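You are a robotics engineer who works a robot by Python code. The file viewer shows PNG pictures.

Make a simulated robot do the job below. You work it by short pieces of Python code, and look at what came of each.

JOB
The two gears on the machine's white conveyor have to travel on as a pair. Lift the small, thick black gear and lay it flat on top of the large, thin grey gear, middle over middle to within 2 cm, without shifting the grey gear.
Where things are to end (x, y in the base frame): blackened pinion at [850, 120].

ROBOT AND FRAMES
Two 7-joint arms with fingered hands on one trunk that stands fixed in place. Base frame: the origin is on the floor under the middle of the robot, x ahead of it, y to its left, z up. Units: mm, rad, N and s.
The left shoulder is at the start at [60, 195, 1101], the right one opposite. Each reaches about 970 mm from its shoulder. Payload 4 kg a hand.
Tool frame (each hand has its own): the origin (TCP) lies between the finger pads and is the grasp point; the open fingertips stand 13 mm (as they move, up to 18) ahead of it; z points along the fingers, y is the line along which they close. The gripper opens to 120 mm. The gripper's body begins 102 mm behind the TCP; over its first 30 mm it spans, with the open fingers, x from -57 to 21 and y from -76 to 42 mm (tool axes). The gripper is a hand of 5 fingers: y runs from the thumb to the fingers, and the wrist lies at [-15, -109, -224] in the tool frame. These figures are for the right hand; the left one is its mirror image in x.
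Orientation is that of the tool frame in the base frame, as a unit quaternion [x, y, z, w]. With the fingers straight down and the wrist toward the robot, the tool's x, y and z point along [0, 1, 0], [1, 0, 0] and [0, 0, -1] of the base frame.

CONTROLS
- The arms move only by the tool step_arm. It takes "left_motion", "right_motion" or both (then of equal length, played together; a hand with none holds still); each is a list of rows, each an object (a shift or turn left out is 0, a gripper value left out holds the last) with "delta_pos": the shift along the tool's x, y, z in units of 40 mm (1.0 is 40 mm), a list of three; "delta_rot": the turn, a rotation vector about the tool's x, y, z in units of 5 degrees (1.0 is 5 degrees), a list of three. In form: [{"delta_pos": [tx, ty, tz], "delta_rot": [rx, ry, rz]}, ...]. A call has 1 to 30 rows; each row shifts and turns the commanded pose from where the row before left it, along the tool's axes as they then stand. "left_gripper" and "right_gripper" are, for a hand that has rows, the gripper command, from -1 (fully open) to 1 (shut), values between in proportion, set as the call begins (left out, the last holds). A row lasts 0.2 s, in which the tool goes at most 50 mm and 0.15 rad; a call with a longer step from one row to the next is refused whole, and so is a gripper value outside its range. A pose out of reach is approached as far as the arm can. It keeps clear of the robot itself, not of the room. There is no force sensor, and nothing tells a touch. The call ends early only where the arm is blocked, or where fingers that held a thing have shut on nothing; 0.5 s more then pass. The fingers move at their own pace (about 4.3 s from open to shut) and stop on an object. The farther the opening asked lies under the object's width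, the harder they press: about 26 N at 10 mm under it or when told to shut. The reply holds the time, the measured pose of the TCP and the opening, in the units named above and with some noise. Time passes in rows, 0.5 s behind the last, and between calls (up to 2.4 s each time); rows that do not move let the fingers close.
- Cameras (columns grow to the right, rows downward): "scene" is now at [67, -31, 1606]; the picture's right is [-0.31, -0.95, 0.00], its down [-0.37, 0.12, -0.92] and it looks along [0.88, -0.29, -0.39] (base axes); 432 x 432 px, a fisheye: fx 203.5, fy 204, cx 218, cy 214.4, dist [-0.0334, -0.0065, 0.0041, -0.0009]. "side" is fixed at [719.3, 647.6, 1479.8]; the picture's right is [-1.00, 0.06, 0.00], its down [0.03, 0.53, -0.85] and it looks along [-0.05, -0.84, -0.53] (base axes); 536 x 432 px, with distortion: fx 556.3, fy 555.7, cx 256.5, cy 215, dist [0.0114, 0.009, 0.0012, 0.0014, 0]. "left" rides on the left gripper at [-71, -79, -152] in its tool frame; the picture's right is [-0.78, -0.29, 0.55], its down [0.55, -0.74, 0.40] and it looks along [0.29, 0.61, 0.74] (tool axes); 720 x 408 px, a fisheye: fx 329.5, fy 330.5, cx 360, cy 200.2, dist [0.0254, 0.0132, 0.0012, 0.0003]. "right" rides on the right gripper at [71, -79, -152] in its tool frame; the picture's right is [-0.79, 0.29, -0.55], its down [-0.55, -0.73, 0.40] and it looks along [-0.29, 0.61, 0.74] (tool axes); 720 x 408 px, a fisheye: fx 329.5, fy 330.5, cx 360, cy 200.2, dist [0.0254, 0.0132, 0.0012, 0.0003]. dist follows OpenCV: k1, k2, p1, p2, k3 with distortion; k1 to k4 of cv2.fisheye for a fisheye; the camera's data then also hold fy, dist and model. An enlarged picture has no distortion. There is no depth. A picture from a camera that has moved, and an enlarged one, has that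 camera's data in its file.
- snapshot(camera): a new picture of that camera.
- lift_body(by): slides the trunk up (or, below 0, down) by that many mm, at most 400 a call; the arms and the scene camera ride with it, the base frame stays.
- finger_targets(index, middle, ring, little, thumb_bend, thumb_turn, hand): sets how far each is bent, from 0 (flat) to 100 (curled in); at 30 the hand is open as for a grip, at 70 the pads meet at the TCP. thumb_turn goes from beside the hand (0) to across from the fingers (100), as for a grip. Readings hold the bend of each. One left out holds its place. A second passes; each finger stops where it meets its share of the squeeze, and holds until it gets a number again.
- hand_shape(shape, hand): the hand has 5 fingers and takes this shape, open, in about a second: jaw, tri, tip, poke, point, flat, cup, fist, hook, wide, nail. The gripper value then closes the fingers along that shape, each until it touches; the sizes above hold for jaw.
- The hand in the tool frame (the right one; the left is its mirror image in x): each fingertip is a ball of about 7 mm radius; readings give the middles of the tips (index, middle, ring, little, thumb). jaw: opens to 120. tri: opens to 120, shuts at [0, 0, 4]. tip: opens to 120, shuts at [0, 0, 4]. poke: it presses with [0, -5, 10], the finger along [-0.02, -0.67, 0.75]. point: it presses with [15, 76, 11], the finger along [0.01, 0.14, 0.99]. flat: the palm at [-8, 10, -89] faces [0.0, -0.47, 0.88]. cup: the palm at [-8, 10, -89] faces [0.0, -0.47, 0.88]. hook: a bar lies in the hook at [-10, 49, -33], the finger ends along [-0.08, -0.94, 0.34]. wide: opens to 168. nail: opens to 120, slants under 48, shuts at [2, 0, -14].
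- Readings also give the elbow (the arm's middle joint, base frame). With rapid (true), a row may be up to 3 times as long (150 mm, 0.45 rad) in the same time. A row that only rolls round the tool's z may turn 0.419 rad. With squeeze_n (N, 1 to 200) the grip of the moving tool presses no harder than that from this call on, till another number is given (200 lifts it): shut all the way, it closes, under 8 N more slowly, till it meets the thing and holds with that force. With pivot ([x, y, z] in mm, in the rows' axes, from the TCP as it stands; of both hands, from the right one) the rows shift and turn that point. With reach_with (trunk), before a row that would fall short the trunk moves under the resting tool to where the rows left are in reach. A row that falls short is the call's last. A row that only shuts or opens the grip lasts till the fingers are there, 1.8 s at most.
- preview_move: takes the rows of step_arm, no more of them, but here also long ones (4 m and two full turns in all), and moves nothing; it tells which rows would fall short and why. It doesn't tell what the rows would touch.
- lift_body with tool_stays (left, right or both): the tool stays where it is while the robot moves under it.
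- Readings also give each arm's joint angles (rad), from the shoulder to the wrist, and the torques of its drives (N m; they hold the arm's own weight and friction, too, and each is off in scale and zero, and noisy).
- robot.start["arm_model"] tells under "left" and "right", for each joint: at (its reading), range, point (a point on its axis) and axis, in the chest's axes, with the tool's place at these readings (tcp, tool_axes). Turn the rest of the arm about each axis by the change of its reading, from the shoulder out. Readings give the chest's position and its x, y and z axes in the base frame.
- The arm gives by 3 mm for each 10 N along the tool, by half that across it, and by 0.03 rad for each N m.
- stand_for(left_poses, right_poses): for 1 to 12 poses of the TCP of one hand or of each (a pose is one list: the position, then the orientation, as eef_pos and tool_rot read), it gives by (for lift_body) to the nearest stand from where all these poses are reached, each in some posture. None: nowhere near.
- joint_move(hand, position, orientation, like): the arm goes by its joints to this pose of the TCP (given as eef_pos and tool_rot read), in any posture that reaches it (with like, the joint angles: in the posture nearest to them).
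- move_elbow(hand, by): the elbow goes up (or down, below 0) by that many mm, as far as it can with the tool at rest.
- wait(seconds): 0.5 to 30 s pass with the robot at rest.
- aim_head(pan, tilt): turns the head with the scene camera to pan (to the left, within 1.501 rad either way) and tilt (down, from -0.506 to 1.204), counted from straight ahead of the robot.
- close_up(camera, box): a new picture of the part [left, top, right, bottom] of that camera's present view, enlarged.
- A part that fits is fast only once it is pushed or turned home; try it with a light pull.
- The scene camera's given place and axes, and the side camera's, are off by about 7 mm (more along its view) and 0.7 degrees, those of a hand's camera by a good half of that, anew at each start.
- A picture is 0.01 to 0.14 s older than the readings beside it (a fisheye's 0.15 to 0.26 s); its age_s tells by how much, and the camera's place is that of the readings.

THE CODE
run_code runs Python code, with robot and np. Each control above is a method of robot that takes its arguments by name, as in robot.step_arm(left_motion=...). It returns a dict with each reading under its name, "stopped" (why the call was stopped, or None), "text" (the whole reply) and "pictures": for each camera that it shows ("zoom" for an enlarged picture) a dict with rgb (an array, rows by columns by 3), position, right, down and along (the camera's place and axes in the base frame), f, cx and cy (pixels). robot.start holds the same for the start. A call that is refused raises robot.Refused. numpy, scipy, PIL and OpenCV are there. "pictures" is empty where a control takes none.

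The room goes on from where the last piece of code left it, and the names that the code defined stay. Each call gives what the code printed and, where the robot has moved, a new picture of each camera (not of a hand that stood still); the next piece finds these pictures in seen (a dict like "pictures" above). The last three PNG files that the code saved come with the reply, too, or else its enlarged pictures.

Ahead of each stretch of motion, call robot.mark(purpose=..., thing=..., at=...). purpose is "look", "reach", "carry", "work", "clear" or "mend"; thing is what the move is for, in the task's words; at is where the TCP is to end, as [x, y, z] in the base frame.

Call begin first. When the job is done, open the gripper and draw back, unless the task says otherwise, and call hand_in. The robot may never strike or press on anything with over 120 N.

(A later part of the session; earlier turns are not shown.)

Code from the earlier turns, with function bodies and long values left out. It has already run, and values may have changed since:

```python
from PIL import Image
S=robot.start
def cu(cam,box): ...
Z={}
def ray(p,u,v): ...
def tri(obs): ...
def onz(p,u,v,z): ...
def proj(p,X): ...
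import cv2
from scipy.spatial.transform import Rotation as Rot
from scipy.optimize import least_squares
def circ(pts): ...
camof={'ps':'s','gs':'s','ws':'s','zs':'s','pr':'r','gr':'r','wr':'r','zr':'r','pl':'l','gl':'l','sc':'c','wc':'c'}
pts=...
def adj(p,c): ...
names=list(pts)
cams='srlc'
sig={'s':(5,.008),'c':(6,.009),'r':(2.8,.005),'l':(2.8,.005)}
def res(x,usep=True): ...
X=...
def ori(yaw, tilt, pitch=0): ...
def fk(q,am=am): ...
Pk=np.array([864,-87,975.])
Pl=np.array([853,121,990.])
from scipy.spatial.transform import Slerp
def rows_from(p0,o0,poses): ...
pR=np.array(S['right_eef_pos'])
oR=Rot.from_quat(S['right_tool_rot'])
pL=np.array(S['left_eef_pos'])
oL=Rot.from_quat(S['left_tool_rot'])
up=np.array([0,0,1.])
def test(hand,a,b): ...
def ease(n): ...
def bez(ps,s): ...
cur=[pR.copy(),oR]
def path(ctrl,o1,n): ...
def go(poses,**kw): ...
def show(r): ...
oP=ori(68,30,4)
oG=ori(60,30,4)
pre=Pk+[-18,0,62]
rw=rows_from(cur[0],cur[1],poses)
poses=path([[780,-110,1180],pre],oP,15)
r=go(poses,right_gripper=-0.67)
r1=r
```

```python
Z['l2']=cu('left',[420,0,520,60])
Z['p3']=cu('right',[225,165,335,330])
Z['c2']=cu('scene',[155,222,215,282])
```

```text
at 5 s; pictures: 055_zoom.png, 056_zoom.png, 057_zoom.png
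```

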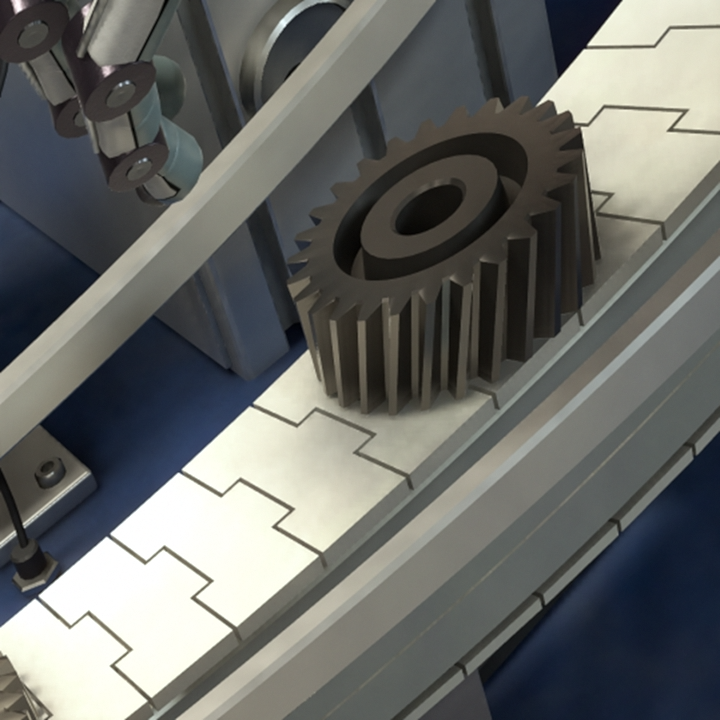

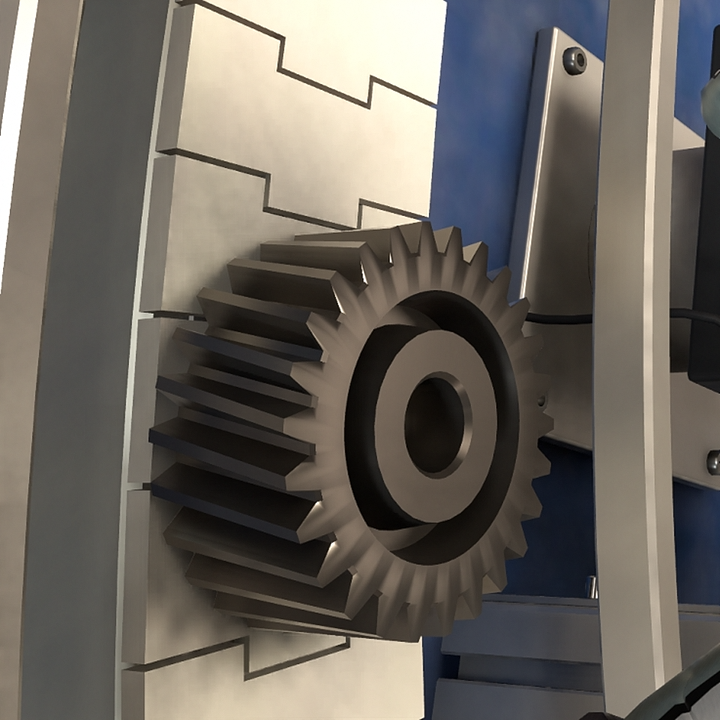

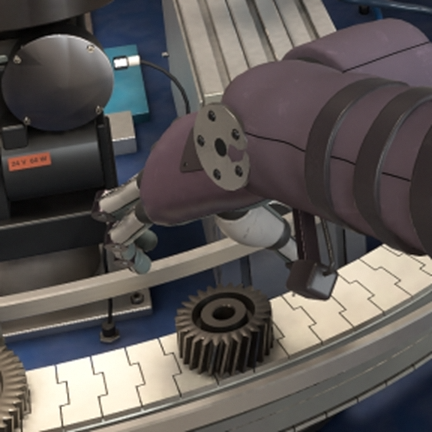

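```python
camof.update({'p2':'r','g2':'r','p3':'r','s2':'s','l2':'l','c2':'c'})
pose2={'p2','g2','p3'}
pts['P']+=[('p3',438,425)];pts['G']+=[('g2',435,337)]
pts['b1']+=[('p3',361,200)];pts['b2']+=[('p3',269,175)];pts['b3']+=[('p3',430,219)];pts['b4']+=[('p3',176,153)]
o=Rot.from_quat(r1['right_tool_rot']);T=o.apply(r1['right_fingertips'])+r1['right_eef_pos']
tipobs=[('p2',0,493,112,5),('p2',1,547,149,5),('s2',0,197,257,7),('s2',1,158,228,7),('l2',0,176,168,10)]
def adj2(k,C,e):
    p=Z[k];c=C[camof[k]];B=np.c_[p['right'],p['down'],p['along']]
    c=np.r_[B@c[:3],B@c[3:]]
    if k in pose2:c=c+e[:6]
    elif camof[k]=='r':c=c+e[6:]
    return adj(p,c)
def res2(x,usep,uset):
    C={c:x[6*i:6*i+6] for i,c in enumerate(cams)};e=x[24:36];X=dict(zip(names,x[36:].reshape(-1,3)));r=list(e/([.5]*3+[.0015]*3+[.5]*3+[.0015]*3))
    for c in cams: r+=list(C[c][:3]/sig[c][0])+list(C[c][3:]/sig[c][1])
    AA={k:adj2(k,C,e) for k in camof}
    for n in names:
        for a,u,v in pts[n]: r+=list((proj(AA[a],X[n])-[u,v])/1.5)
    zb=[X[n][2] for n in names if n[0]=='b'];r+=list((zb-np.mean(zb))/.3)
    if uset:
        for a,i,u,v,sg in tipobs:r+=list((proj(AA[a],T[i])-[u,v])/sg)
    if usep:r+=list((X['G'][:2]-[850,120])/3)
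    return np.array(r)
x0=np.r_[np.zeros(36),np.concatenate([X[n] for n in names])]
for a in((False,False),(False,True),(True,True)):
    s=least_squares(res2,x0,args=a,x_scale='jac');X2=dict(zip(names,s.x[36:].reshape(-1,3).round(1)));print(a,s.cost,X2['P'],X2['G'],X2['b1']);print(s.x[:36].reshape(6,6).round(3))
C={c:s.x[6*i:6*i+6] for i,c in enumerate(cams)};A={k:adj2(k,C,s.x[24:36]) for k in camof}
for a in('p2','s2','l2'):print(a,proj(A[a],T[[0,1,4]]).round())
```

```text
(False, False) 21.71311894443687 [860.  -85.6 980.8] [850.3 123.3 965.1] [862.9 -41.2 951.1]
[[ 6.430e-01 -1.833e+00  3.769e+00  3.000e-03  7.000e-03  4.000e-03]
 [-4.390e-01  4.049e+00 -3.584e+00  1.000e-03 -6.000e-03 -6.000e-03]
 [ 3.048e+00  2.361e+00  1.192e+00 -3.000e-03  4.000e-03  4.000e-03]
 [-8.941e+00  3.806e+00 -4.643e+00 -1.300e-02 -2.100e-02  7.000e-03]
 [ 1.400e-01 -1.890e-01  6.500e-02 -0.000e+00 -0.000e+00 -1.000e-03]
 [-5.100e-02  1.830e-01  6.300e-02  0.000e+00 -0.000e+00  1.000e-03]]
(False, True) 22.46480343176182 [860.9 -85.2 979. ] [851.  124.  963.4] [863.8 -40.8 949.3]
[[ 1.390e-01 -7.790e-01  3.038e+00  2.000e-03  7.000e-03  4.000e-03]
 [-1.353e+00  4.139e+00 -2.490e+00  1.000e-03 -6.000e-03 -6.000e-03]
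 [ 3.244e+00  2.661e+00  2.288e+00 -4.000e-03  4.000e-03  4.000e-03]
 [-9.011e+00  4.087e+00 -4.667e+00 -1.400e-02 -2.100e-02  7.000e-03]
 [ 1.490e-01 -1.630e-01 -3.000e-02 -0.000e+00  0.000e+00 -1.000e-03]
 [-6.200e-02  1.450e-01  1.030e-01  0.000e+00 -0.000e+00  1.000e-03]]
(True, True) 23.300383247390037 [860.6 -85.4 979.2] [850.8 123.6 963.6] [863.5 -41.  949.5]
[[ 1.790e-01 -1.103e+00  3.667e+00  2.000e-03  7.000e-03  3.000e-03]
 [-1.448e+00  4.192e+00 -2.652e+00  1.000e-03 -6.000e-03 -6.000e-03]
 [ 3.427e+00  2.519e+00  2.331e+00 -3.000e-03  4.000e-03  4.000e-03]
 [-8.967e+00  4.107e+00 -4.550e+00 -1.400e-02 -2.100e-02  7.000e-03]
 [ 1.210e-01 -1.830e-01 -2.000e-02 -0.000e+00  0.000e+00 -1.000e-03]
 [-3.800e-02  1.380e-01  8.500e-02  0.000e+00 -0.000e+00  1.000e-03]]
p2 [[493. 110.]
 [545. 150.]
 [351. 598.]]
s2 [[197. 259.]
 [154. 231.]
 [330. 105.]]
l2 [[ 174.  168.]
 [ 157.   96.]
 [ 719. -163.]]
at 5 s; pictures: none, as the robot has not moved
```

```python
Pc=np.array([860.5,-85.4,979.5]);Gc=np.array([850.8,123.2,964.])
off=oP.apply([0.2,0,6.5])
grasp=np.array([Pc[0]-off[0],Pc[1]-off[1],971.5]);print(grasp)
robot.mark(purpose='reach',thing='small black gear (blackened pinion)',at=grasp.tolist())
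r=go(path([grasp+[0,0,35],grasp],oP,7),right_gripper=-0.48)
Z['p4']=cu('right',[260,130,440,400])
Z['s4']=cu('side',[80,190,200,295])
Z['l4']=cu('left',[440,0,530,60])
```

```text
[857.49753527 -84.61795799 971.5       ]
stopped None t 7.2
right_eef_pos [857.5, -85.9, 972.6]
right_tool_rot [0.194, 0.946, -0.018, 0.26]
right_grip_width 89.5
right_shape tri
right_bend [40.0, 40.0, 95.0, 96.0, 41.0, 99.0]
right_fingertips [[9.5, 51.9, 5.2], [-9.5, 50.7, 4.7], [-23.9, -9.4, -66.4], [-37.1, -10.1, -73.3], [0.3, -52.2, 4.7]]
right_joint angles [0.108, 1.007, 0.543, 1.129, -0.691, 0.438, -0.897]
right_joint torques [-7.09, -23.98, 4.81, -8.27, -0.94, -0.98, -0.04]
right_elbow [375.8, -262.2, 1244.1]
chest position [2.1, 0.5, 1101.9]
tips [[872.0, -35.2, 966.8], [886.4, -43.1, 976.7], [840.7, -94.2, 1041.3], [847.5, -98.6, 1053.8], [839.9, -134.7, 964.9]]
err [ 0.  -1.3  1.1] [-0.15  0.08 -0.15]
at 7 s; pictures: scene, right, side, 059_zoom.png, 060_zoom.png, 061_zoom.png
```

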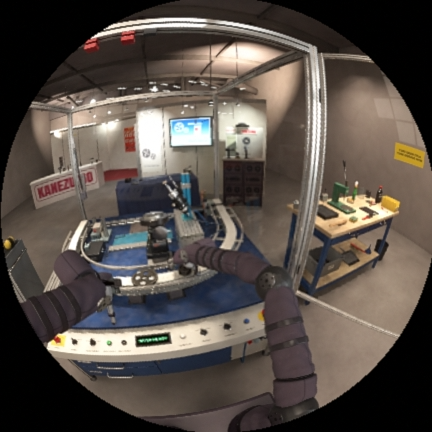

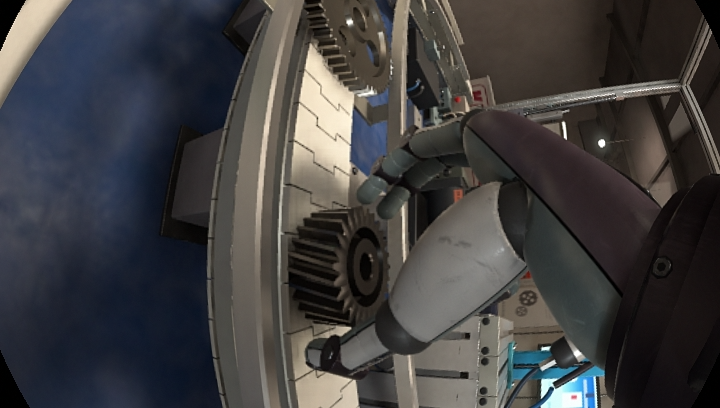

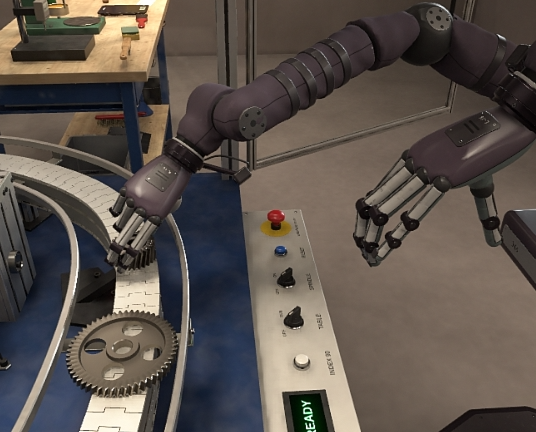

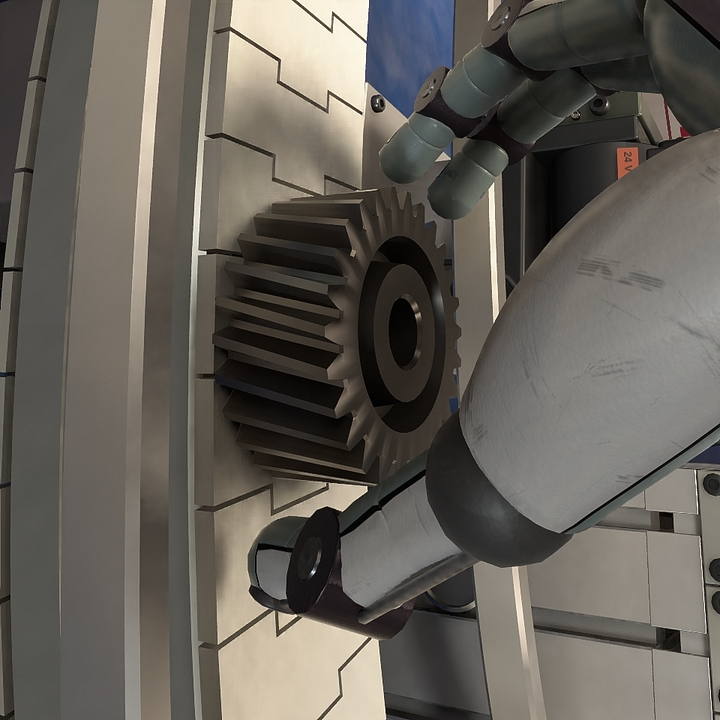

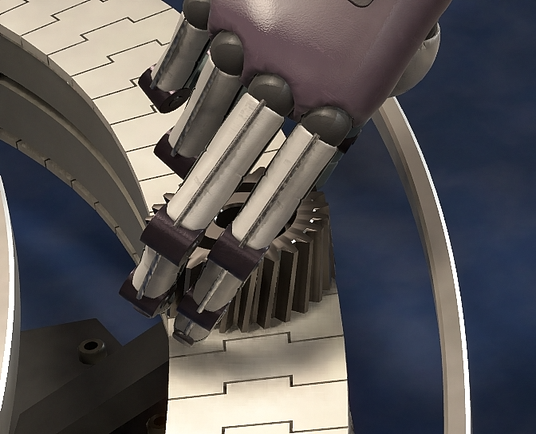

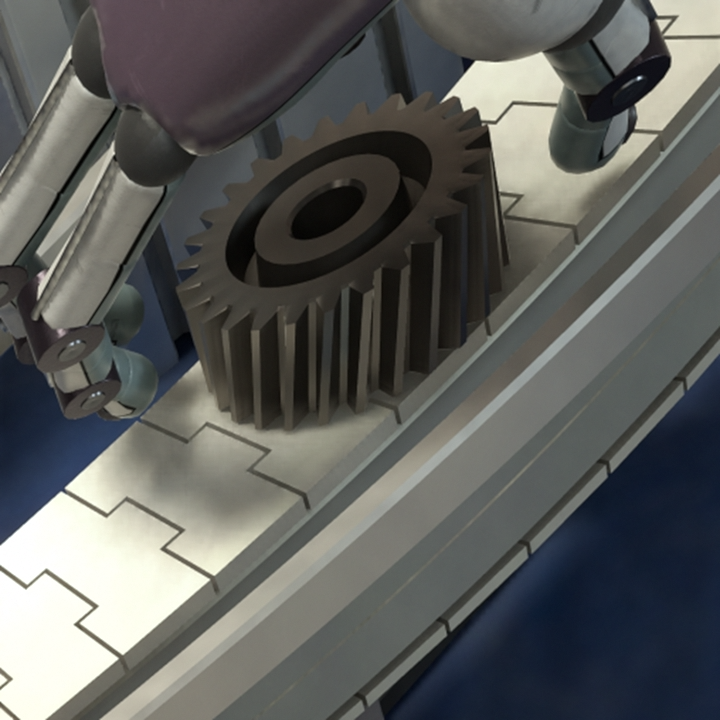

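```python
def cal(p,c):
    B=np.c_[p['right'],p['down'],p['along']];c=C[c];return adj(p,np.r_[B@c[:3],B@c[3:]])
p4,s4,l4=cal(Z['p4'],'r'),cal(Z['s4'],'s'),cal(Z['l4'],'l')
o=Rot.from_quat(r['right_tool_rot']);T=o.apply(r['right_fingertips'])+r['right_eef_pos']
for p in(p4,s4,l4):print(proj(p,T[[0,1,4]]).round().tolist(),proj(p,Pc).round())
print(tri([(p4,407,333),(l4,328,210),(A['ps'],253,174)]),tri([(p4,407,333),(A['pr'],409,333),(A['p3'],438,425)]))
print('b2',tri([(p4,275,154),(A['pr'],132,350),(A['ps'],323,341)]))
print('idx',tri([(p4,403,160),(l4,130,385),(s4,192,318)]))
print('th',tri([(p4,283,552),(l4,580,143)]))
```

```text
[[399.0, 159.0], [451.0, 199.0], [283.0, 568.0]] [411. 334.]
[[193.0, 324.0], [153.0, 291.0], [307.0, 173.0]] [237. 215.]
[[131.0, 389.0], [119.0, 312.0], [591.0, 134.0]] [328. 209.]
(array([860.7, -85.5, 979. ]), [0.5, 0.1, 0.5]) (array([861.5, -85.2, 978.1]), [0.2, 0.1, 0.2])
b2 (array([840.1, -44.3, 949.4]), [0.1, 0.2, 0.1])
idx (array([872.1, -35.6, 968.4]), [0.2, 0.5, 0.7])
th (array([ 839.4, -131.8,  965.1]), [0.1, 0.1])
at 7 s; pictures: none, as the robot has not moved
```

```python
grasp=grasp+[0.3,0.3,-5.5]
robot.mark(purpose='reach',thing='small black gear (blackened pinion)',at=grasp.tolist())
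r=go([(grasp,oP)]*6,right_gripper=1)
rg=r
Z['p5']=cu('right',[260,130,440,400])
Z['s5']=cu('side',[80,190,200,295])
Z['l5']=cu('left',[440,0,530,60])
```

```text
stopped None t 8.9
right_eef_pos [856.7, -85.4, 967.7]
right_tool_rot [0.194, 0.946, -0.018, 0.26]
right_grip_width 63.0
right_shape tri
right_bend [49.0, 48.0, 99.0, 99.0, 49.0, 100.0]
right_fingertips [[8.9, 38.6, 4.7], [-8.4, 40.0, 5.1], [-24.3, -8.5, -72.4], [-37.4, -8.7, -79.0], [-0.5, -39.3, 4.4]]
right_joint angles [0.106, 1.014, 0.536, 1.131, -0.693, 0.431, -0.895]
right_joint torques [-6.79, -24.08, 5.43, -9.43, -1.0, -0.93, -0.03]
right_elbow [376.5, -262.2, 1248.1]
chest position [2.0, 0.6, 1101.9]
tips [[866.5, -47.2, 961.8], [880.9, -52.1, 970.2], [837.6, -92.2, 1041.8], [844.7, -96.2, 1054.0], [844.4, -122.5, 961.5]]
err [-1.1 -1.1  1.7] [-0.15  0.08 -0.15]
at 9 s; pictures: scene, right, side, 064_zoom.png, 065_zoom.png, 066_zoom.png
```

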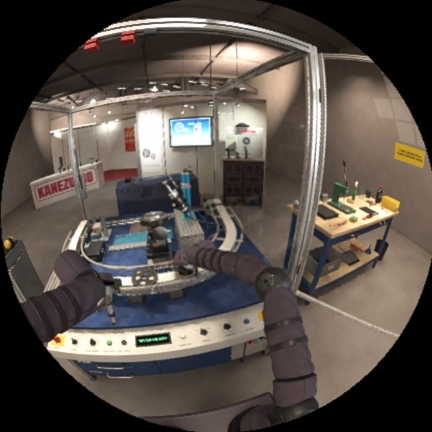

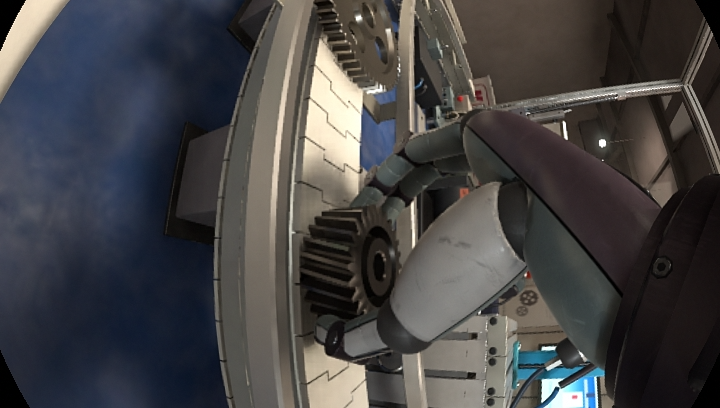

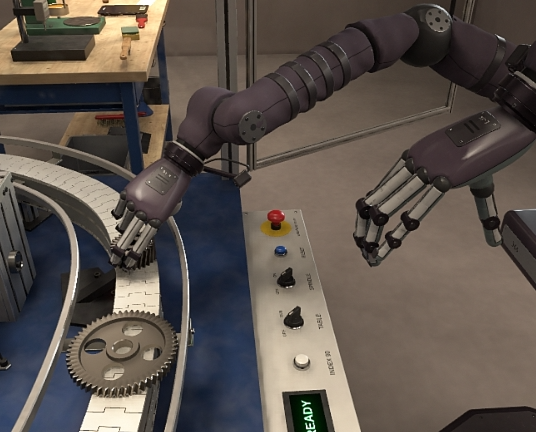

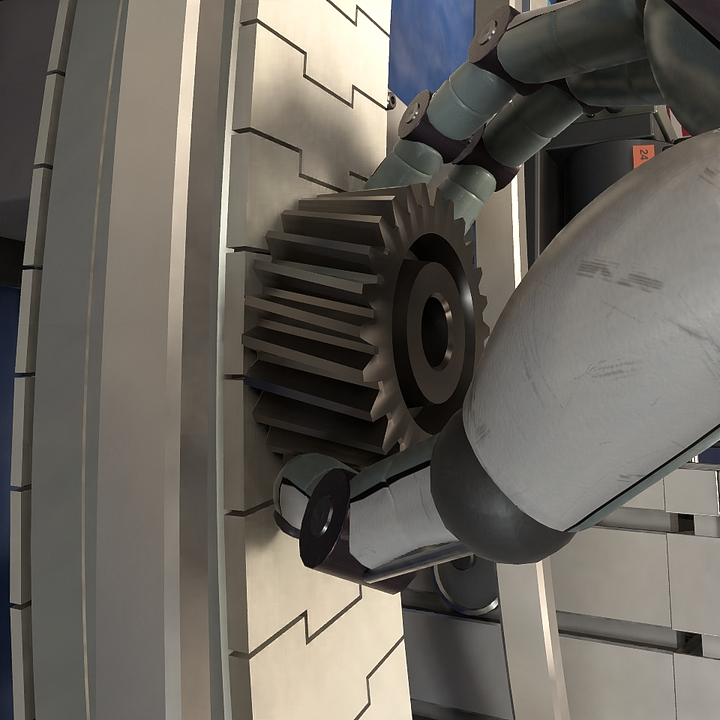

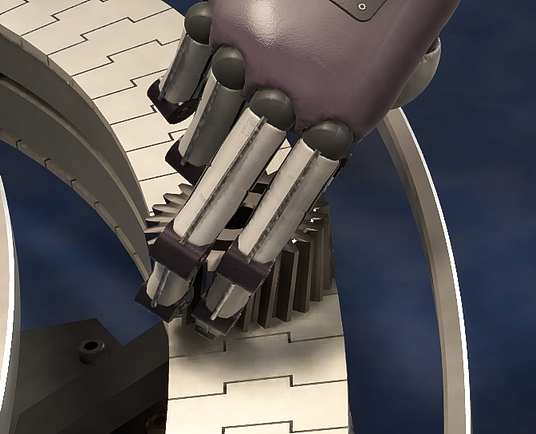

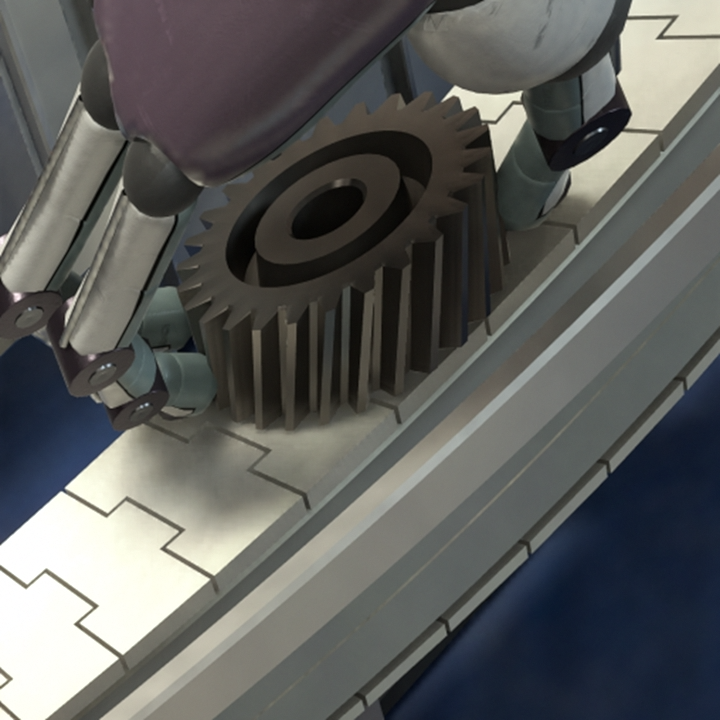

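```python
oa=Rot.from_quat(rg['right_tool_rot']);inhand=oa.inv().apply(Pc-rg['right_eef_pos']);print(inhand)
place=np.array([Gc[0],Gc[1],Gc[2]+29.8])-oG.apply(inhand);print(place)
robot.mark(purpose='carry',thing='small black gear (blackened pinion)',at=place.tolist())
r=go(path([grasp+[0,0,22],grasp+[-1.5,10,38]],oP,6))
Z['p6']=cu('right',[260,130,440,400])
Z['s6']=cu('side',[80,180,200,285])
Z['l6']=cu('left',[420,0,510,60])
```

```text
[-8.88485321  2.21781792 -8.3558762 ]
[847.05568983 123.74780552 981.99491421]
stopped None t 10.7
right_eef_pos [857.5, -74.7, 1004.6]
right_tool_rot [0.195, 0.946, -0.018, 0.259]
right_grip_width 60.5
right_shape tri
right_bend [49.0, 48.0, 100.0, 100.0, 51.0, 100.0]
right_fingertips [[8.9, 38.6, 4.7], [-8.1, 38.3, 4.8], [-23.8, -6.3, -78.2], [-38.7, -7.0, -84.2], [1.5, -39.5, 4.6]]
right_joint angles [0.073, 0.977, 0.55, 1.107, -0.684, 0.49, -0.876]
right_joint torques [-8.93, -28.41, 5.78, -11.94, -1.43, -1.6, -0.08]
right_elbow [369.3, -252.4, 1261.3]
chest position [2.1, 0.1, 1100.6]
tips [[867.3, -36.5, 998.7], [880.7, -42.9, 1007.0], [836.2, -78.5, 1083.7], [844.8, -83.7, 1096.2], [843.6, -111.3, 997.2]]
err [ 1.2 -0.4  0.6] [-0.1   0.18 -0.26]
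at 11 s; pictures: scene, right, side, 069_zoom.png, 070_zoom.png, 071_zoom.png
```

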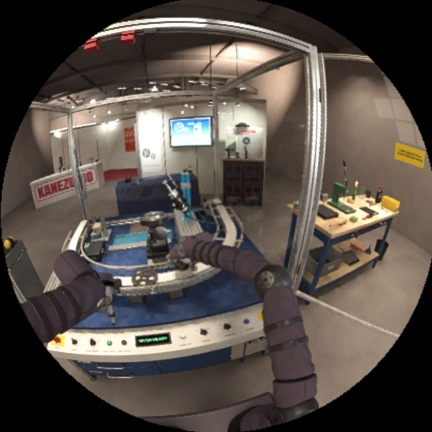

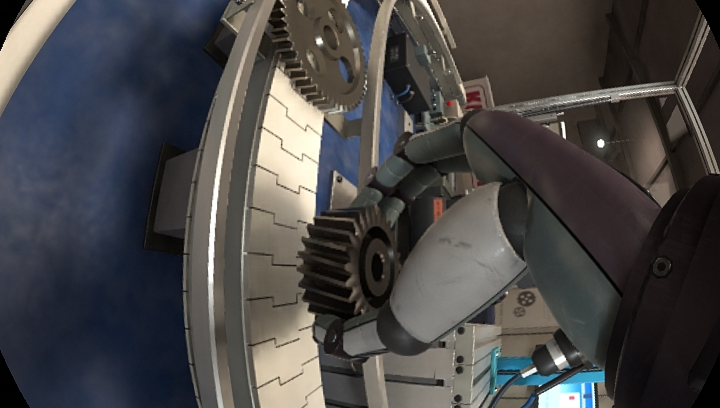

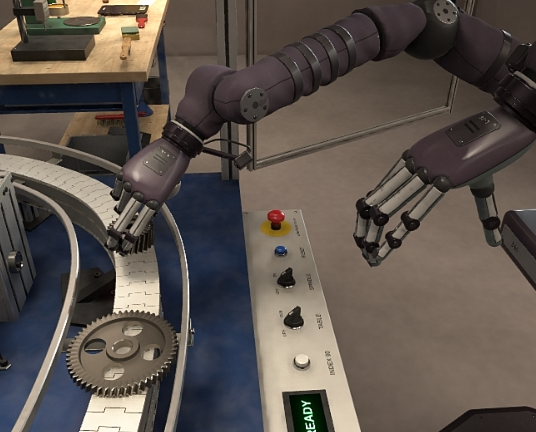

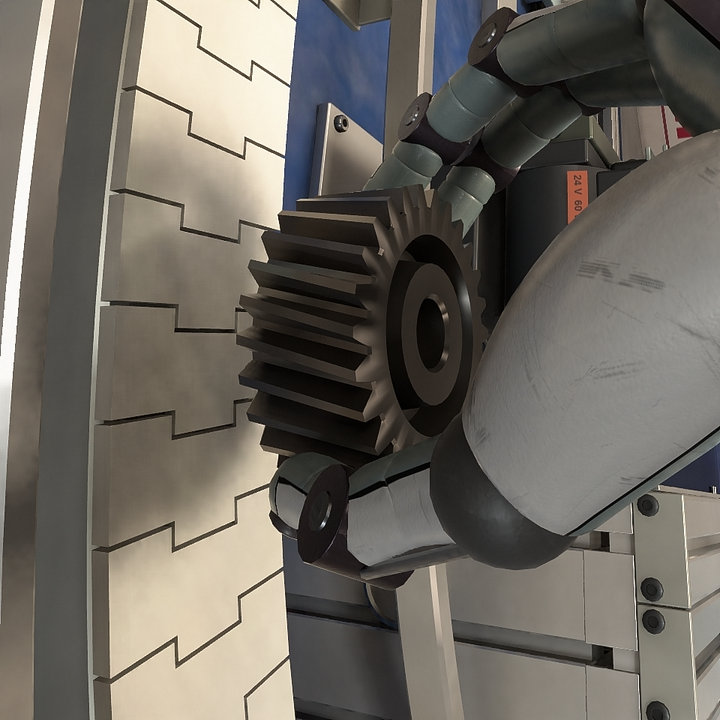

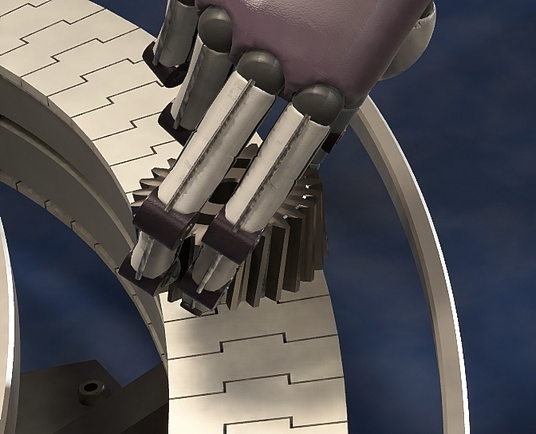

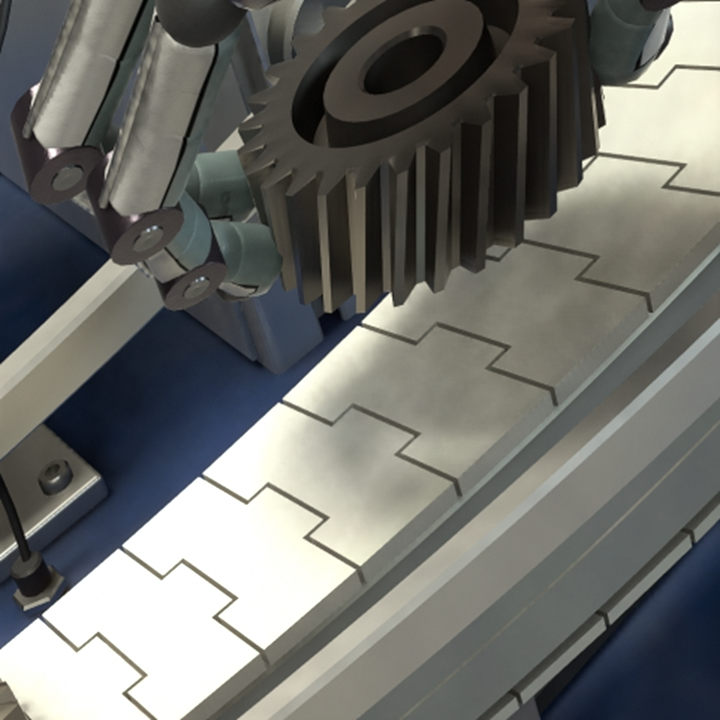

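```python
Z['gs0']=Z['gs']
poses=path([[852,10,1010],place+[0,0,30],place+[0,0,10]],oG,13)
pv=robot.preview_move(right_motion=rows_from(cur[0],cur[1],poses+[(place,oG)]))['text'];print(pv)
if pv.startswith('every row'):
    r=go(poses)
    Z['p7']=cu('right',[240,110,440,400])
    Z['s7']=cu('side',[55,285,195,410])
    Z['l7']=cu('left',[338,35,448,140])
```

```text
every row is in reach
right fingertips at the last pose, as now bent (base frame): [[862.0, 160.0, 976.0], [874.0, 153.0, 985.0], [825.0, 123.0, 1061.0], [832.0, 117.0, 1074.0], [828.0, 90.0, 976.0]]
stopped None t 13.9
right_eef_pos [846.0, 125.0, 993.2]
right_tool_rot [0.256, 0.93, -0.033, 0.261]
right_grip_width 60.7
right_shape tri
right_bend [49.0, 48.0, 100.0, 100.0, 51.0, 100.0]
right_fingertips [[8.9, 38.6, 4.7], [-8.6, 39.2, 5.5], [-23.8, -6.3, -78.2], [-38.7, -7.0, -84.2], [-0.2, -38.0, 3.5]]
right_joint angles [-0.419, 1.196, 0.147, 0.885, -0.794, 0.428, -0.305]
right_joint torques [-8.25, -30.68, 3.08, -14.73, -1.8, -1.51, -0.19]
right_elbow [367.2, -93.5, 1243.0]
chest position [3.7, 1.7, 1101.4]
tips [[860.7, 161.6, 987.5], [874.2, 154.0, 995.6], [823.7, 123.9, 1072.1], [831.4, 117.6, 1084.7], [829.0, 91.3, 987.5]]
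err [-1.1  1.3  1.2] [-0.   -0.29  0.32]
at 14 s; pictures: scene, right, side, 075_zoom.png, 076_zoom.png, 077_zoom.png
```

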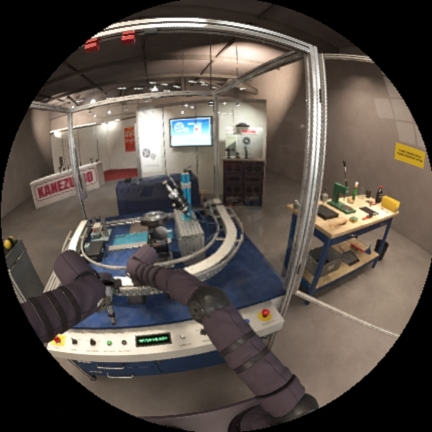

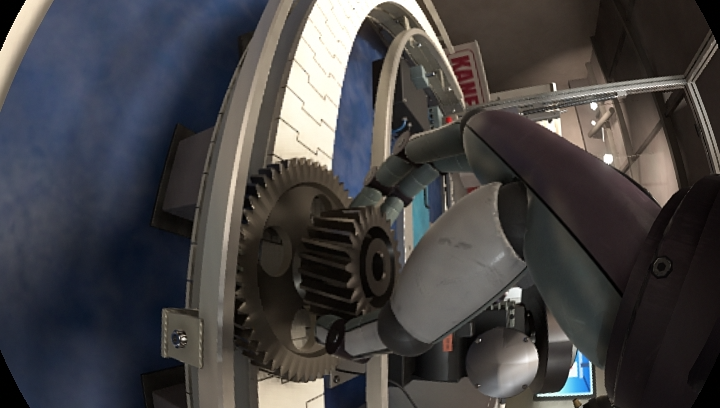

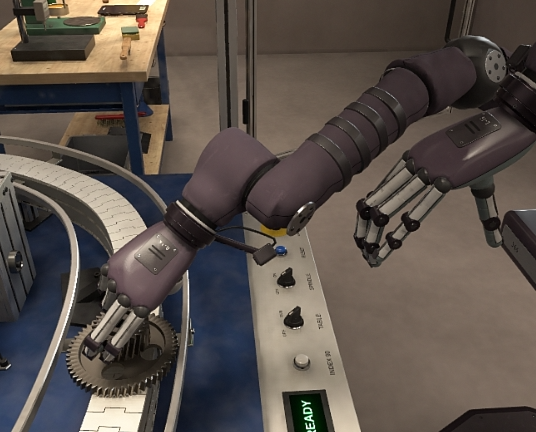

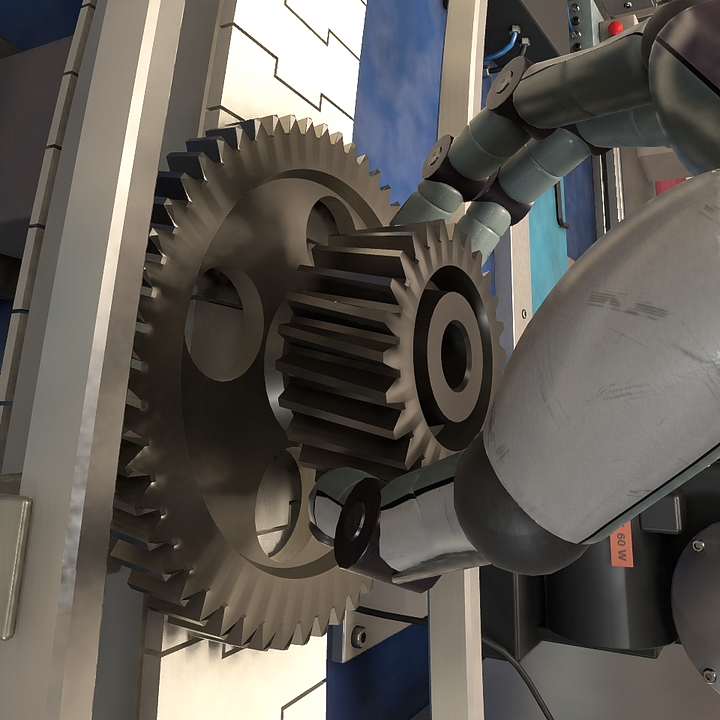

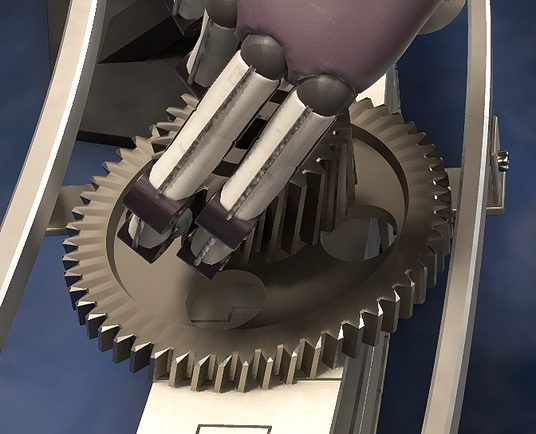

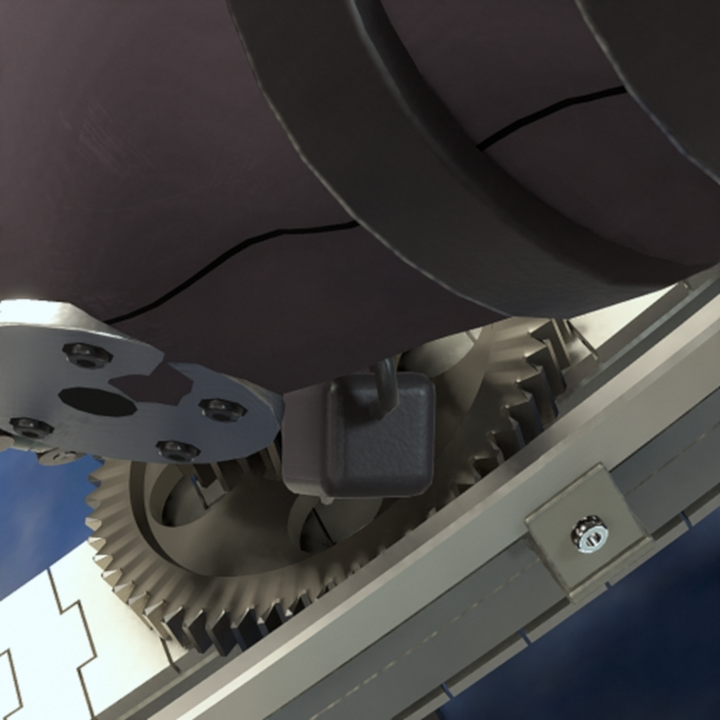

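```python
r7=r
def ring(c,rad,n=120):
    t=np.linspace(0,2*np.pi,n);return np.array(c)+np.c_[rad*np.cos(t),rad*np.sin(t),0*t]
def draw(p,items,fn):
    im=np.ascontiguousarray(p['rgb']).copy()
    for Pts,col in items:
        for u,v in proj(p,Pts):cv2.circle(im,(int(round(u)),int(round(v))),1,col,-1)
    Image.fromarray(im).save(fn)
p7,s7=cal(Z['p7'],'r'),cal(Z['s7'],'s')
Pn=Rot.from_quat(r['right_tool_rot']).apply(inhand)+r['right_eef_pos'];print(Pn,proj(p7,Pn))
it=[(ring(Gc,69.5),(0,255,0)),(ring(Pn,34.3),(255,0,0)),(ring(Pn-[0,0,29.8],34.3),(255,255,0))]
draw(p7,it,'a.png');draw(s7,it,'b.png')
```

```text
[ 849.68694503  124.47325701 1005.02408466] [454.89128026 358.9712942 ]
at 14 s; pictures: a.png, b.png
```

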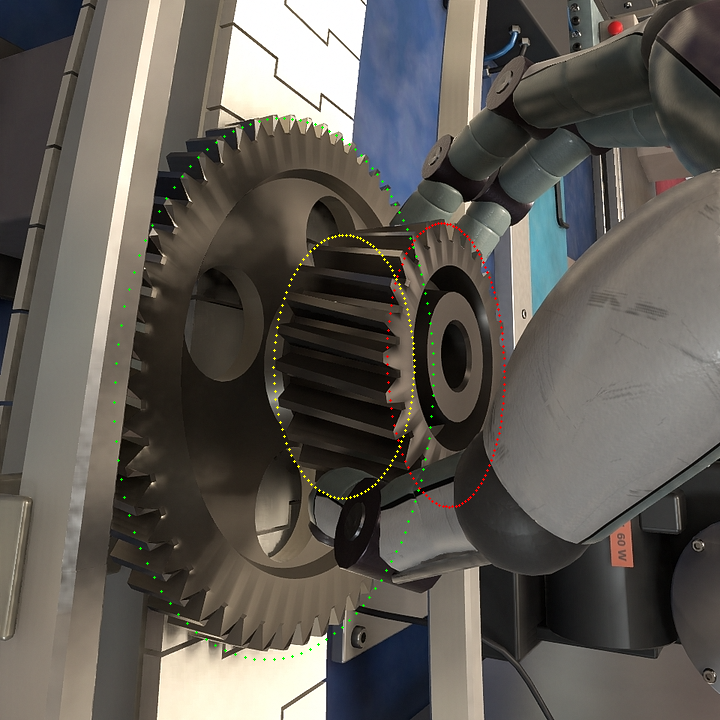

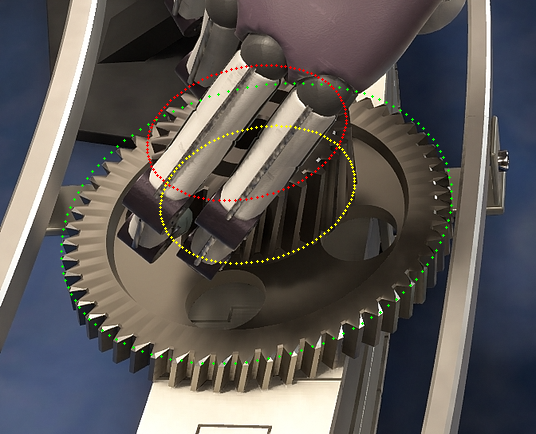

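```python
b=cur[0].copy()
place2=b+[1.3,-0.8,-11.8]
robot.mark(purpose='carry',thing='small black gear (blackened pinion)',at=place2.tolist())
r=go([(b+d,oG) for d in([.6,-.4,-2.5],[1.3,-.8,-6],[1.3,-.8,-8.7],[1.3,-.8,-10.6],[1.3,-.8,-11.8])])
Z['p8']=cu('right',[240,110,440,400])
Z['s8']=cu('side',[55,285,195,410])
```

```text
stopped None t 15.1
right_eef_pos [848.2, 123.6, 981.7]
right_tool_rot [0.256, 0.93, -0.034, 0.26]
right_grip_width 60.2
right_shape tri
right_bend [49.0, 48.0, 100.0, 100.0, 51.0, 99.0]
right_fingertips [[8.9, 38.6, 4.7], [-8.6, 39.2, 5.5], [-23.8, -6.3, -78.2], [-38.7, -7.0, -84.2], [2.3, -38.8, 3.5]]
right_joint angles [-0.414, 1.211, 0.141, 0.88, -0.796, 0.414, -0.305]
right_joint torques [-8.45, -28.72, 3.12, -14.07, -1.56, -1.29, -0.13]
right_elbow [371.8, -91.1, 1236.0]
chest position [3.6, 1.6, 1101.4]
tips [[862.9, 160.2, 975.9], [876.4, 152.5, 984.0], [826.1, 122.6, 1060.6], [833.8, 116.3, 1073.2], [829.0, 90.3, 974.8]]
err [-0.2  0.7  1.5] [-0.08 -0.16  0.29]
at 15 s; pictures: scene, right, side, 080_zoom.png, 081_zoom.png
```

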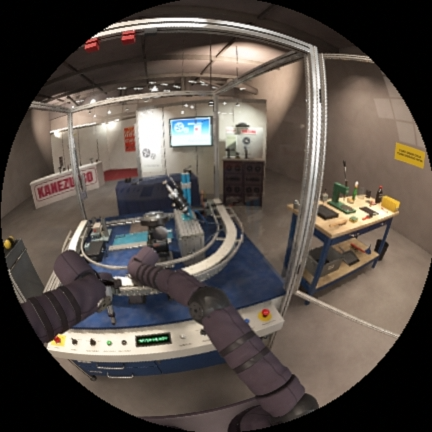

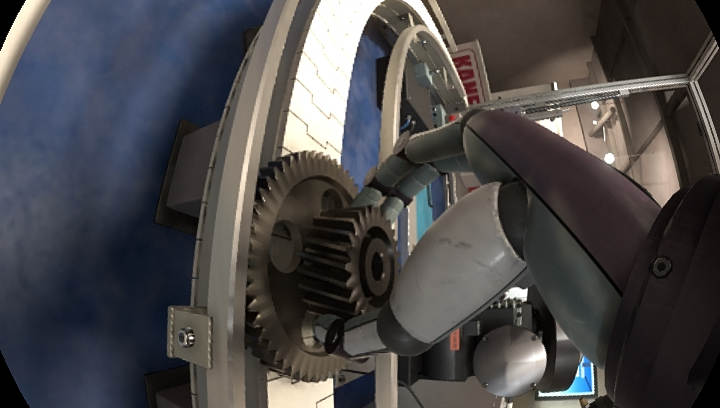

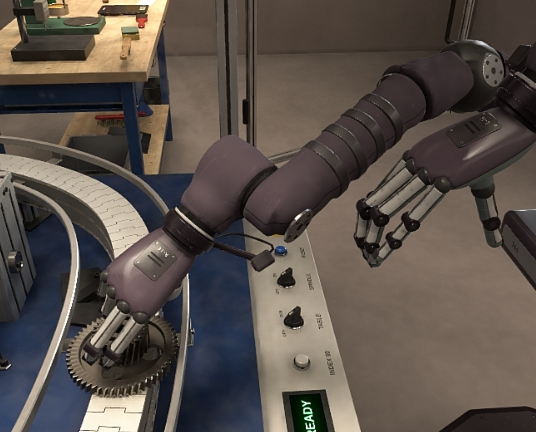

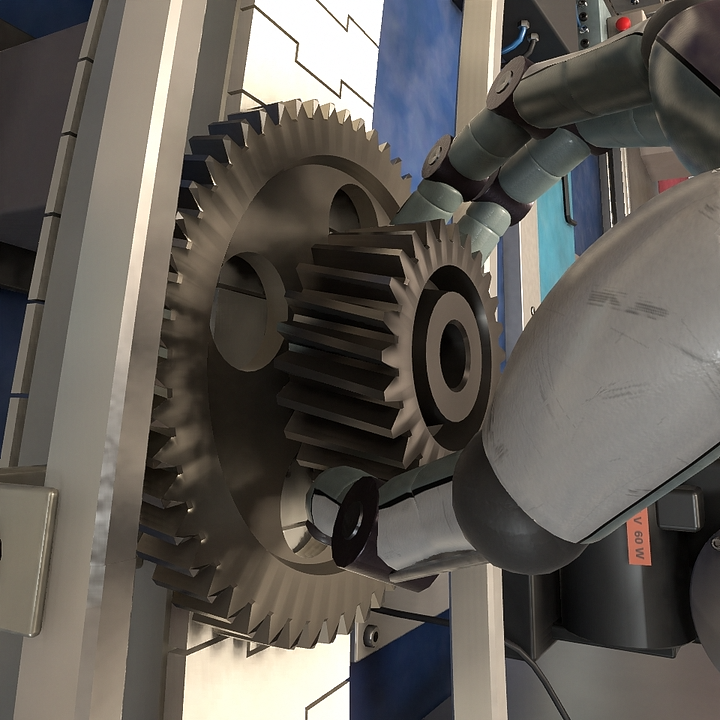

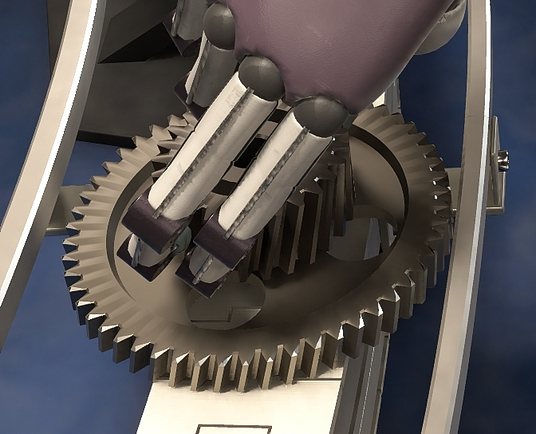

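```python
end=np.array([720,-10,1120.])
robot.mark(purpose='clear',thing='small black gear (blackened pinion)',at=end.tolist())
r=go([(cur[0].copy(),oG)]*5,right_gripper=-0.67)
if r['right_grip_width']>88:
    b=cur[0].copy()
    poses=path([b+[-8,3,55],b+[-45,15,110],end],oG,13)
    pv=robot.preview_move(right_motion=rows_from(cur[0],cur[1],poses))['text'];print(pv)
    if pv.startswith('every row'):
        r=go(poses,right_gripper=-1)
Z['s9']=cu('side',[55,295,195,410])
Z['l9']=cu('left',[338,45,448,140])
Z['c9']=cu('scene',[120,250,172,302])
```

```text
stopped None t 17.8
right_eef_pos [848.2, 122.6, 980.4]
right_tool_rot [0.256, 0.93, -0.034, 0.26]
right_grip_width 99.0
right_shape tri
right_bend [36.0, 36.0, 95.0, 96.0, 37.0, 98.0]
right_fingertips [[8.3, 57.0, 4.4], [-8.4, 58.3, 3.7], [-24.3, -9.3, -65.5], [-37.2, -10.3, -73.8], [0.1, -58.4, 3.4]]
right_joint angles [-0.412, 1.213, 0.14, 0.881, -0.796, 0.412, -0.304]
right_joint torques [-6.85, -26.33, 2.06, -11.0, -1.03, -0.89, 0.06]
right_elbow [373.5, -91.0, 1234.3]
chest position [3.2, 1.6, 1101.4]
tips [[872.3, 174.9, 976.4], [884.9, 168.5, 985.5], [830.9, 116.3, 1048.4], [836.0, 111.1, 1062.0], [820.8, 71.4, 973.3]]
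err [-0.2 -0.3  0.2] [-0.08 -0.16  0.29]
every row is in reach
right fingertips at the last pose, as now bent (base frame): [[744.0, 43.0, 1116.0], [756.0, 36.0, 1125.0], [702.0, -16.0, 1189.0], [707.0, -21.0, 1203.0], [693.0, -61.0, 1113.0]]
stopped None t 20.8
right_eef_pos [720.9, -9.1, 1120.5]
right_tool_rot [0.256, 0.93, -0.034, 0.26]
right_grip_width 119.5
right_shape tri
right_bend [30.0, 30.0, 95.0, 96.0, 30.0, 97.0]
right_fingertips [[9.1, 67.1, 4.5], [-7.7, 66.3, 4.2], [-24.3, -9.3, -65.5], [-37.2, -10.3, -73.8], [0.2, -66.1, 1.6]]
right_joint angles [-0.4, 0.51, 0.068, 1.656, -0.742, 0.321, -0.274]
right_joint torques [-4.94, -17.36, 3.23, -11.43, -0.96, -0.79, -0.03]
right_elbow [245.9, -216.6, 1402.1]
chest position [1.0, 0.0, 1101.2]
tips [[749.5, 52.3, 1116.7], [761.3, 44.0, 1125.4], [703.6, -15.4, 1188.5], [708.7, -20.6, 1202.1], [688.8, -66.6, 1114.4]]
err [0.9 0.9 0.5] [-0.08 -0.16  0.29]
at 21 s; pictures: scene, right, side, 086_zoom.png, 087_zoom.png, 088_zoom.png
```

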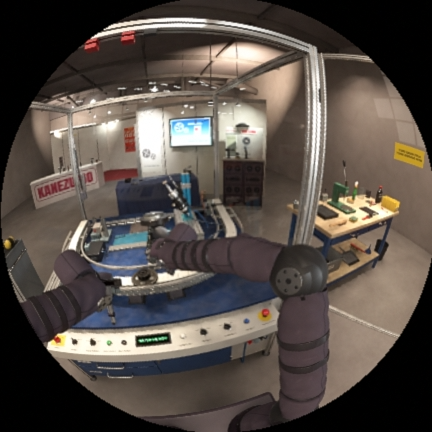

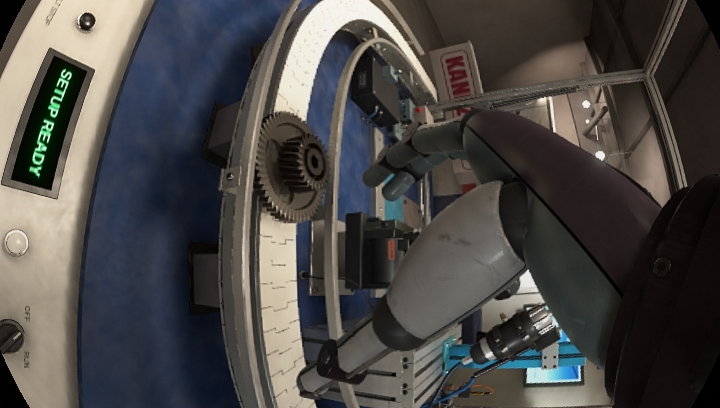

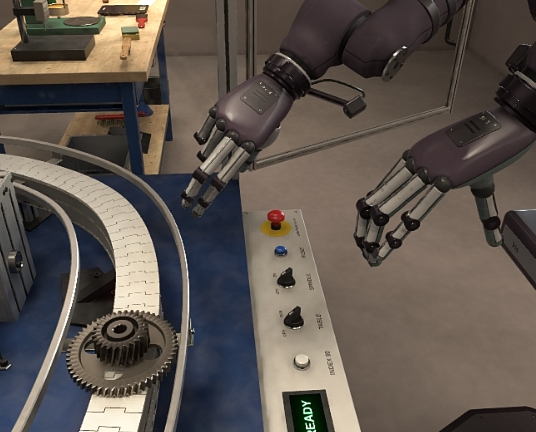

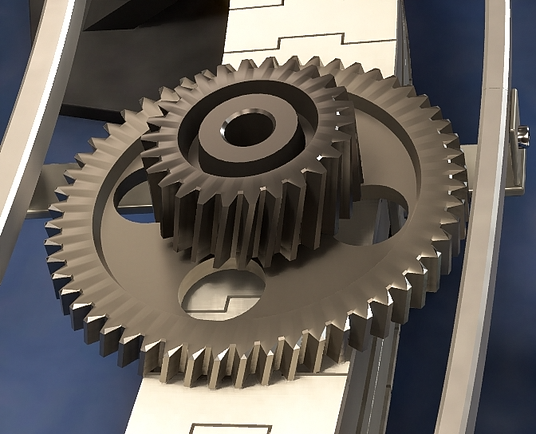

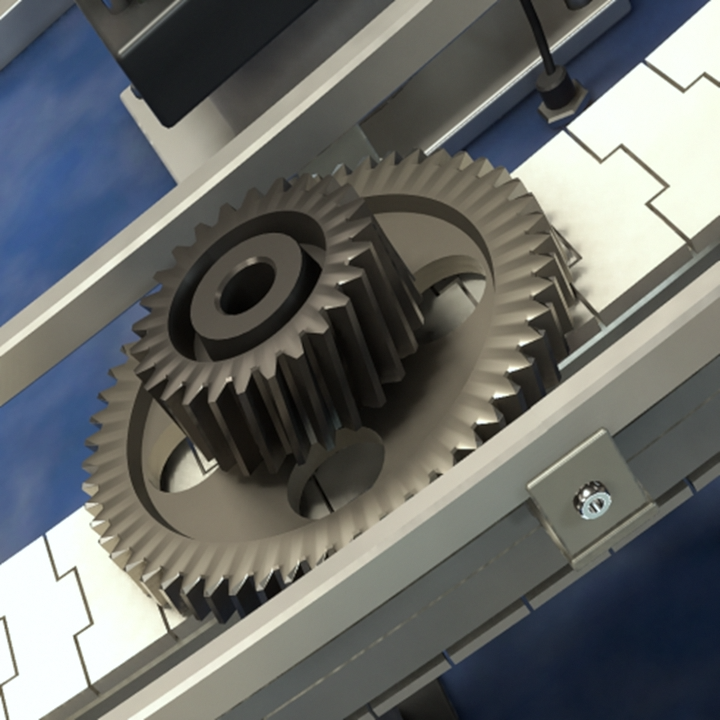

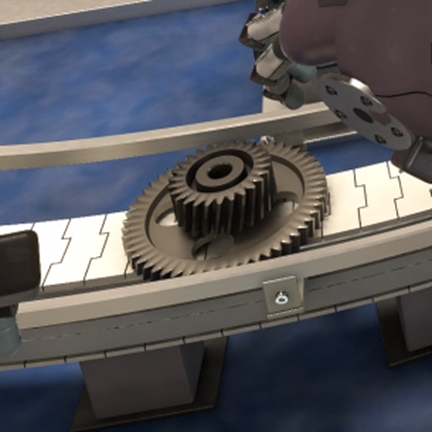

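```python
s9,l9=cal(Z['s9'],'s'),cal(Z['l9'],'l')
Pf=tri([(s9,249,127),(l9,245,285)]);G0=tri([(cal(Z['gs'],'s'),258,195),(cal(Z['gl'],'l'),301,367)])
print('pinion top',Pf,'grey top',G0,'diff',Pf[0]-G0[0])
g=lambda p:cv2.cvtColor(p['rgb'],cv2.COLOR_RGB2GRAY)[290:380,70:420].astype(np.float32)
print('grey gear shift px',cv2.phaseCorrelate(g(Z['gs']),g(Z['s9'])))
```

```text
pinion top (array([850.2, 123.9, 994.8]), [0.7, 0.7]) grey top (array([851.2, 123.4, 963.3]), [0.4, 0.4]) diff [-1.   0.5 31.5]
grey gear shift px ((0.15534261755817624, -0.1672103844530355), 0.9493425110828729)
at 21 s; pictures: none, as the robot has not moved
```

Request:
hand_in()

```text
Handed in.
```

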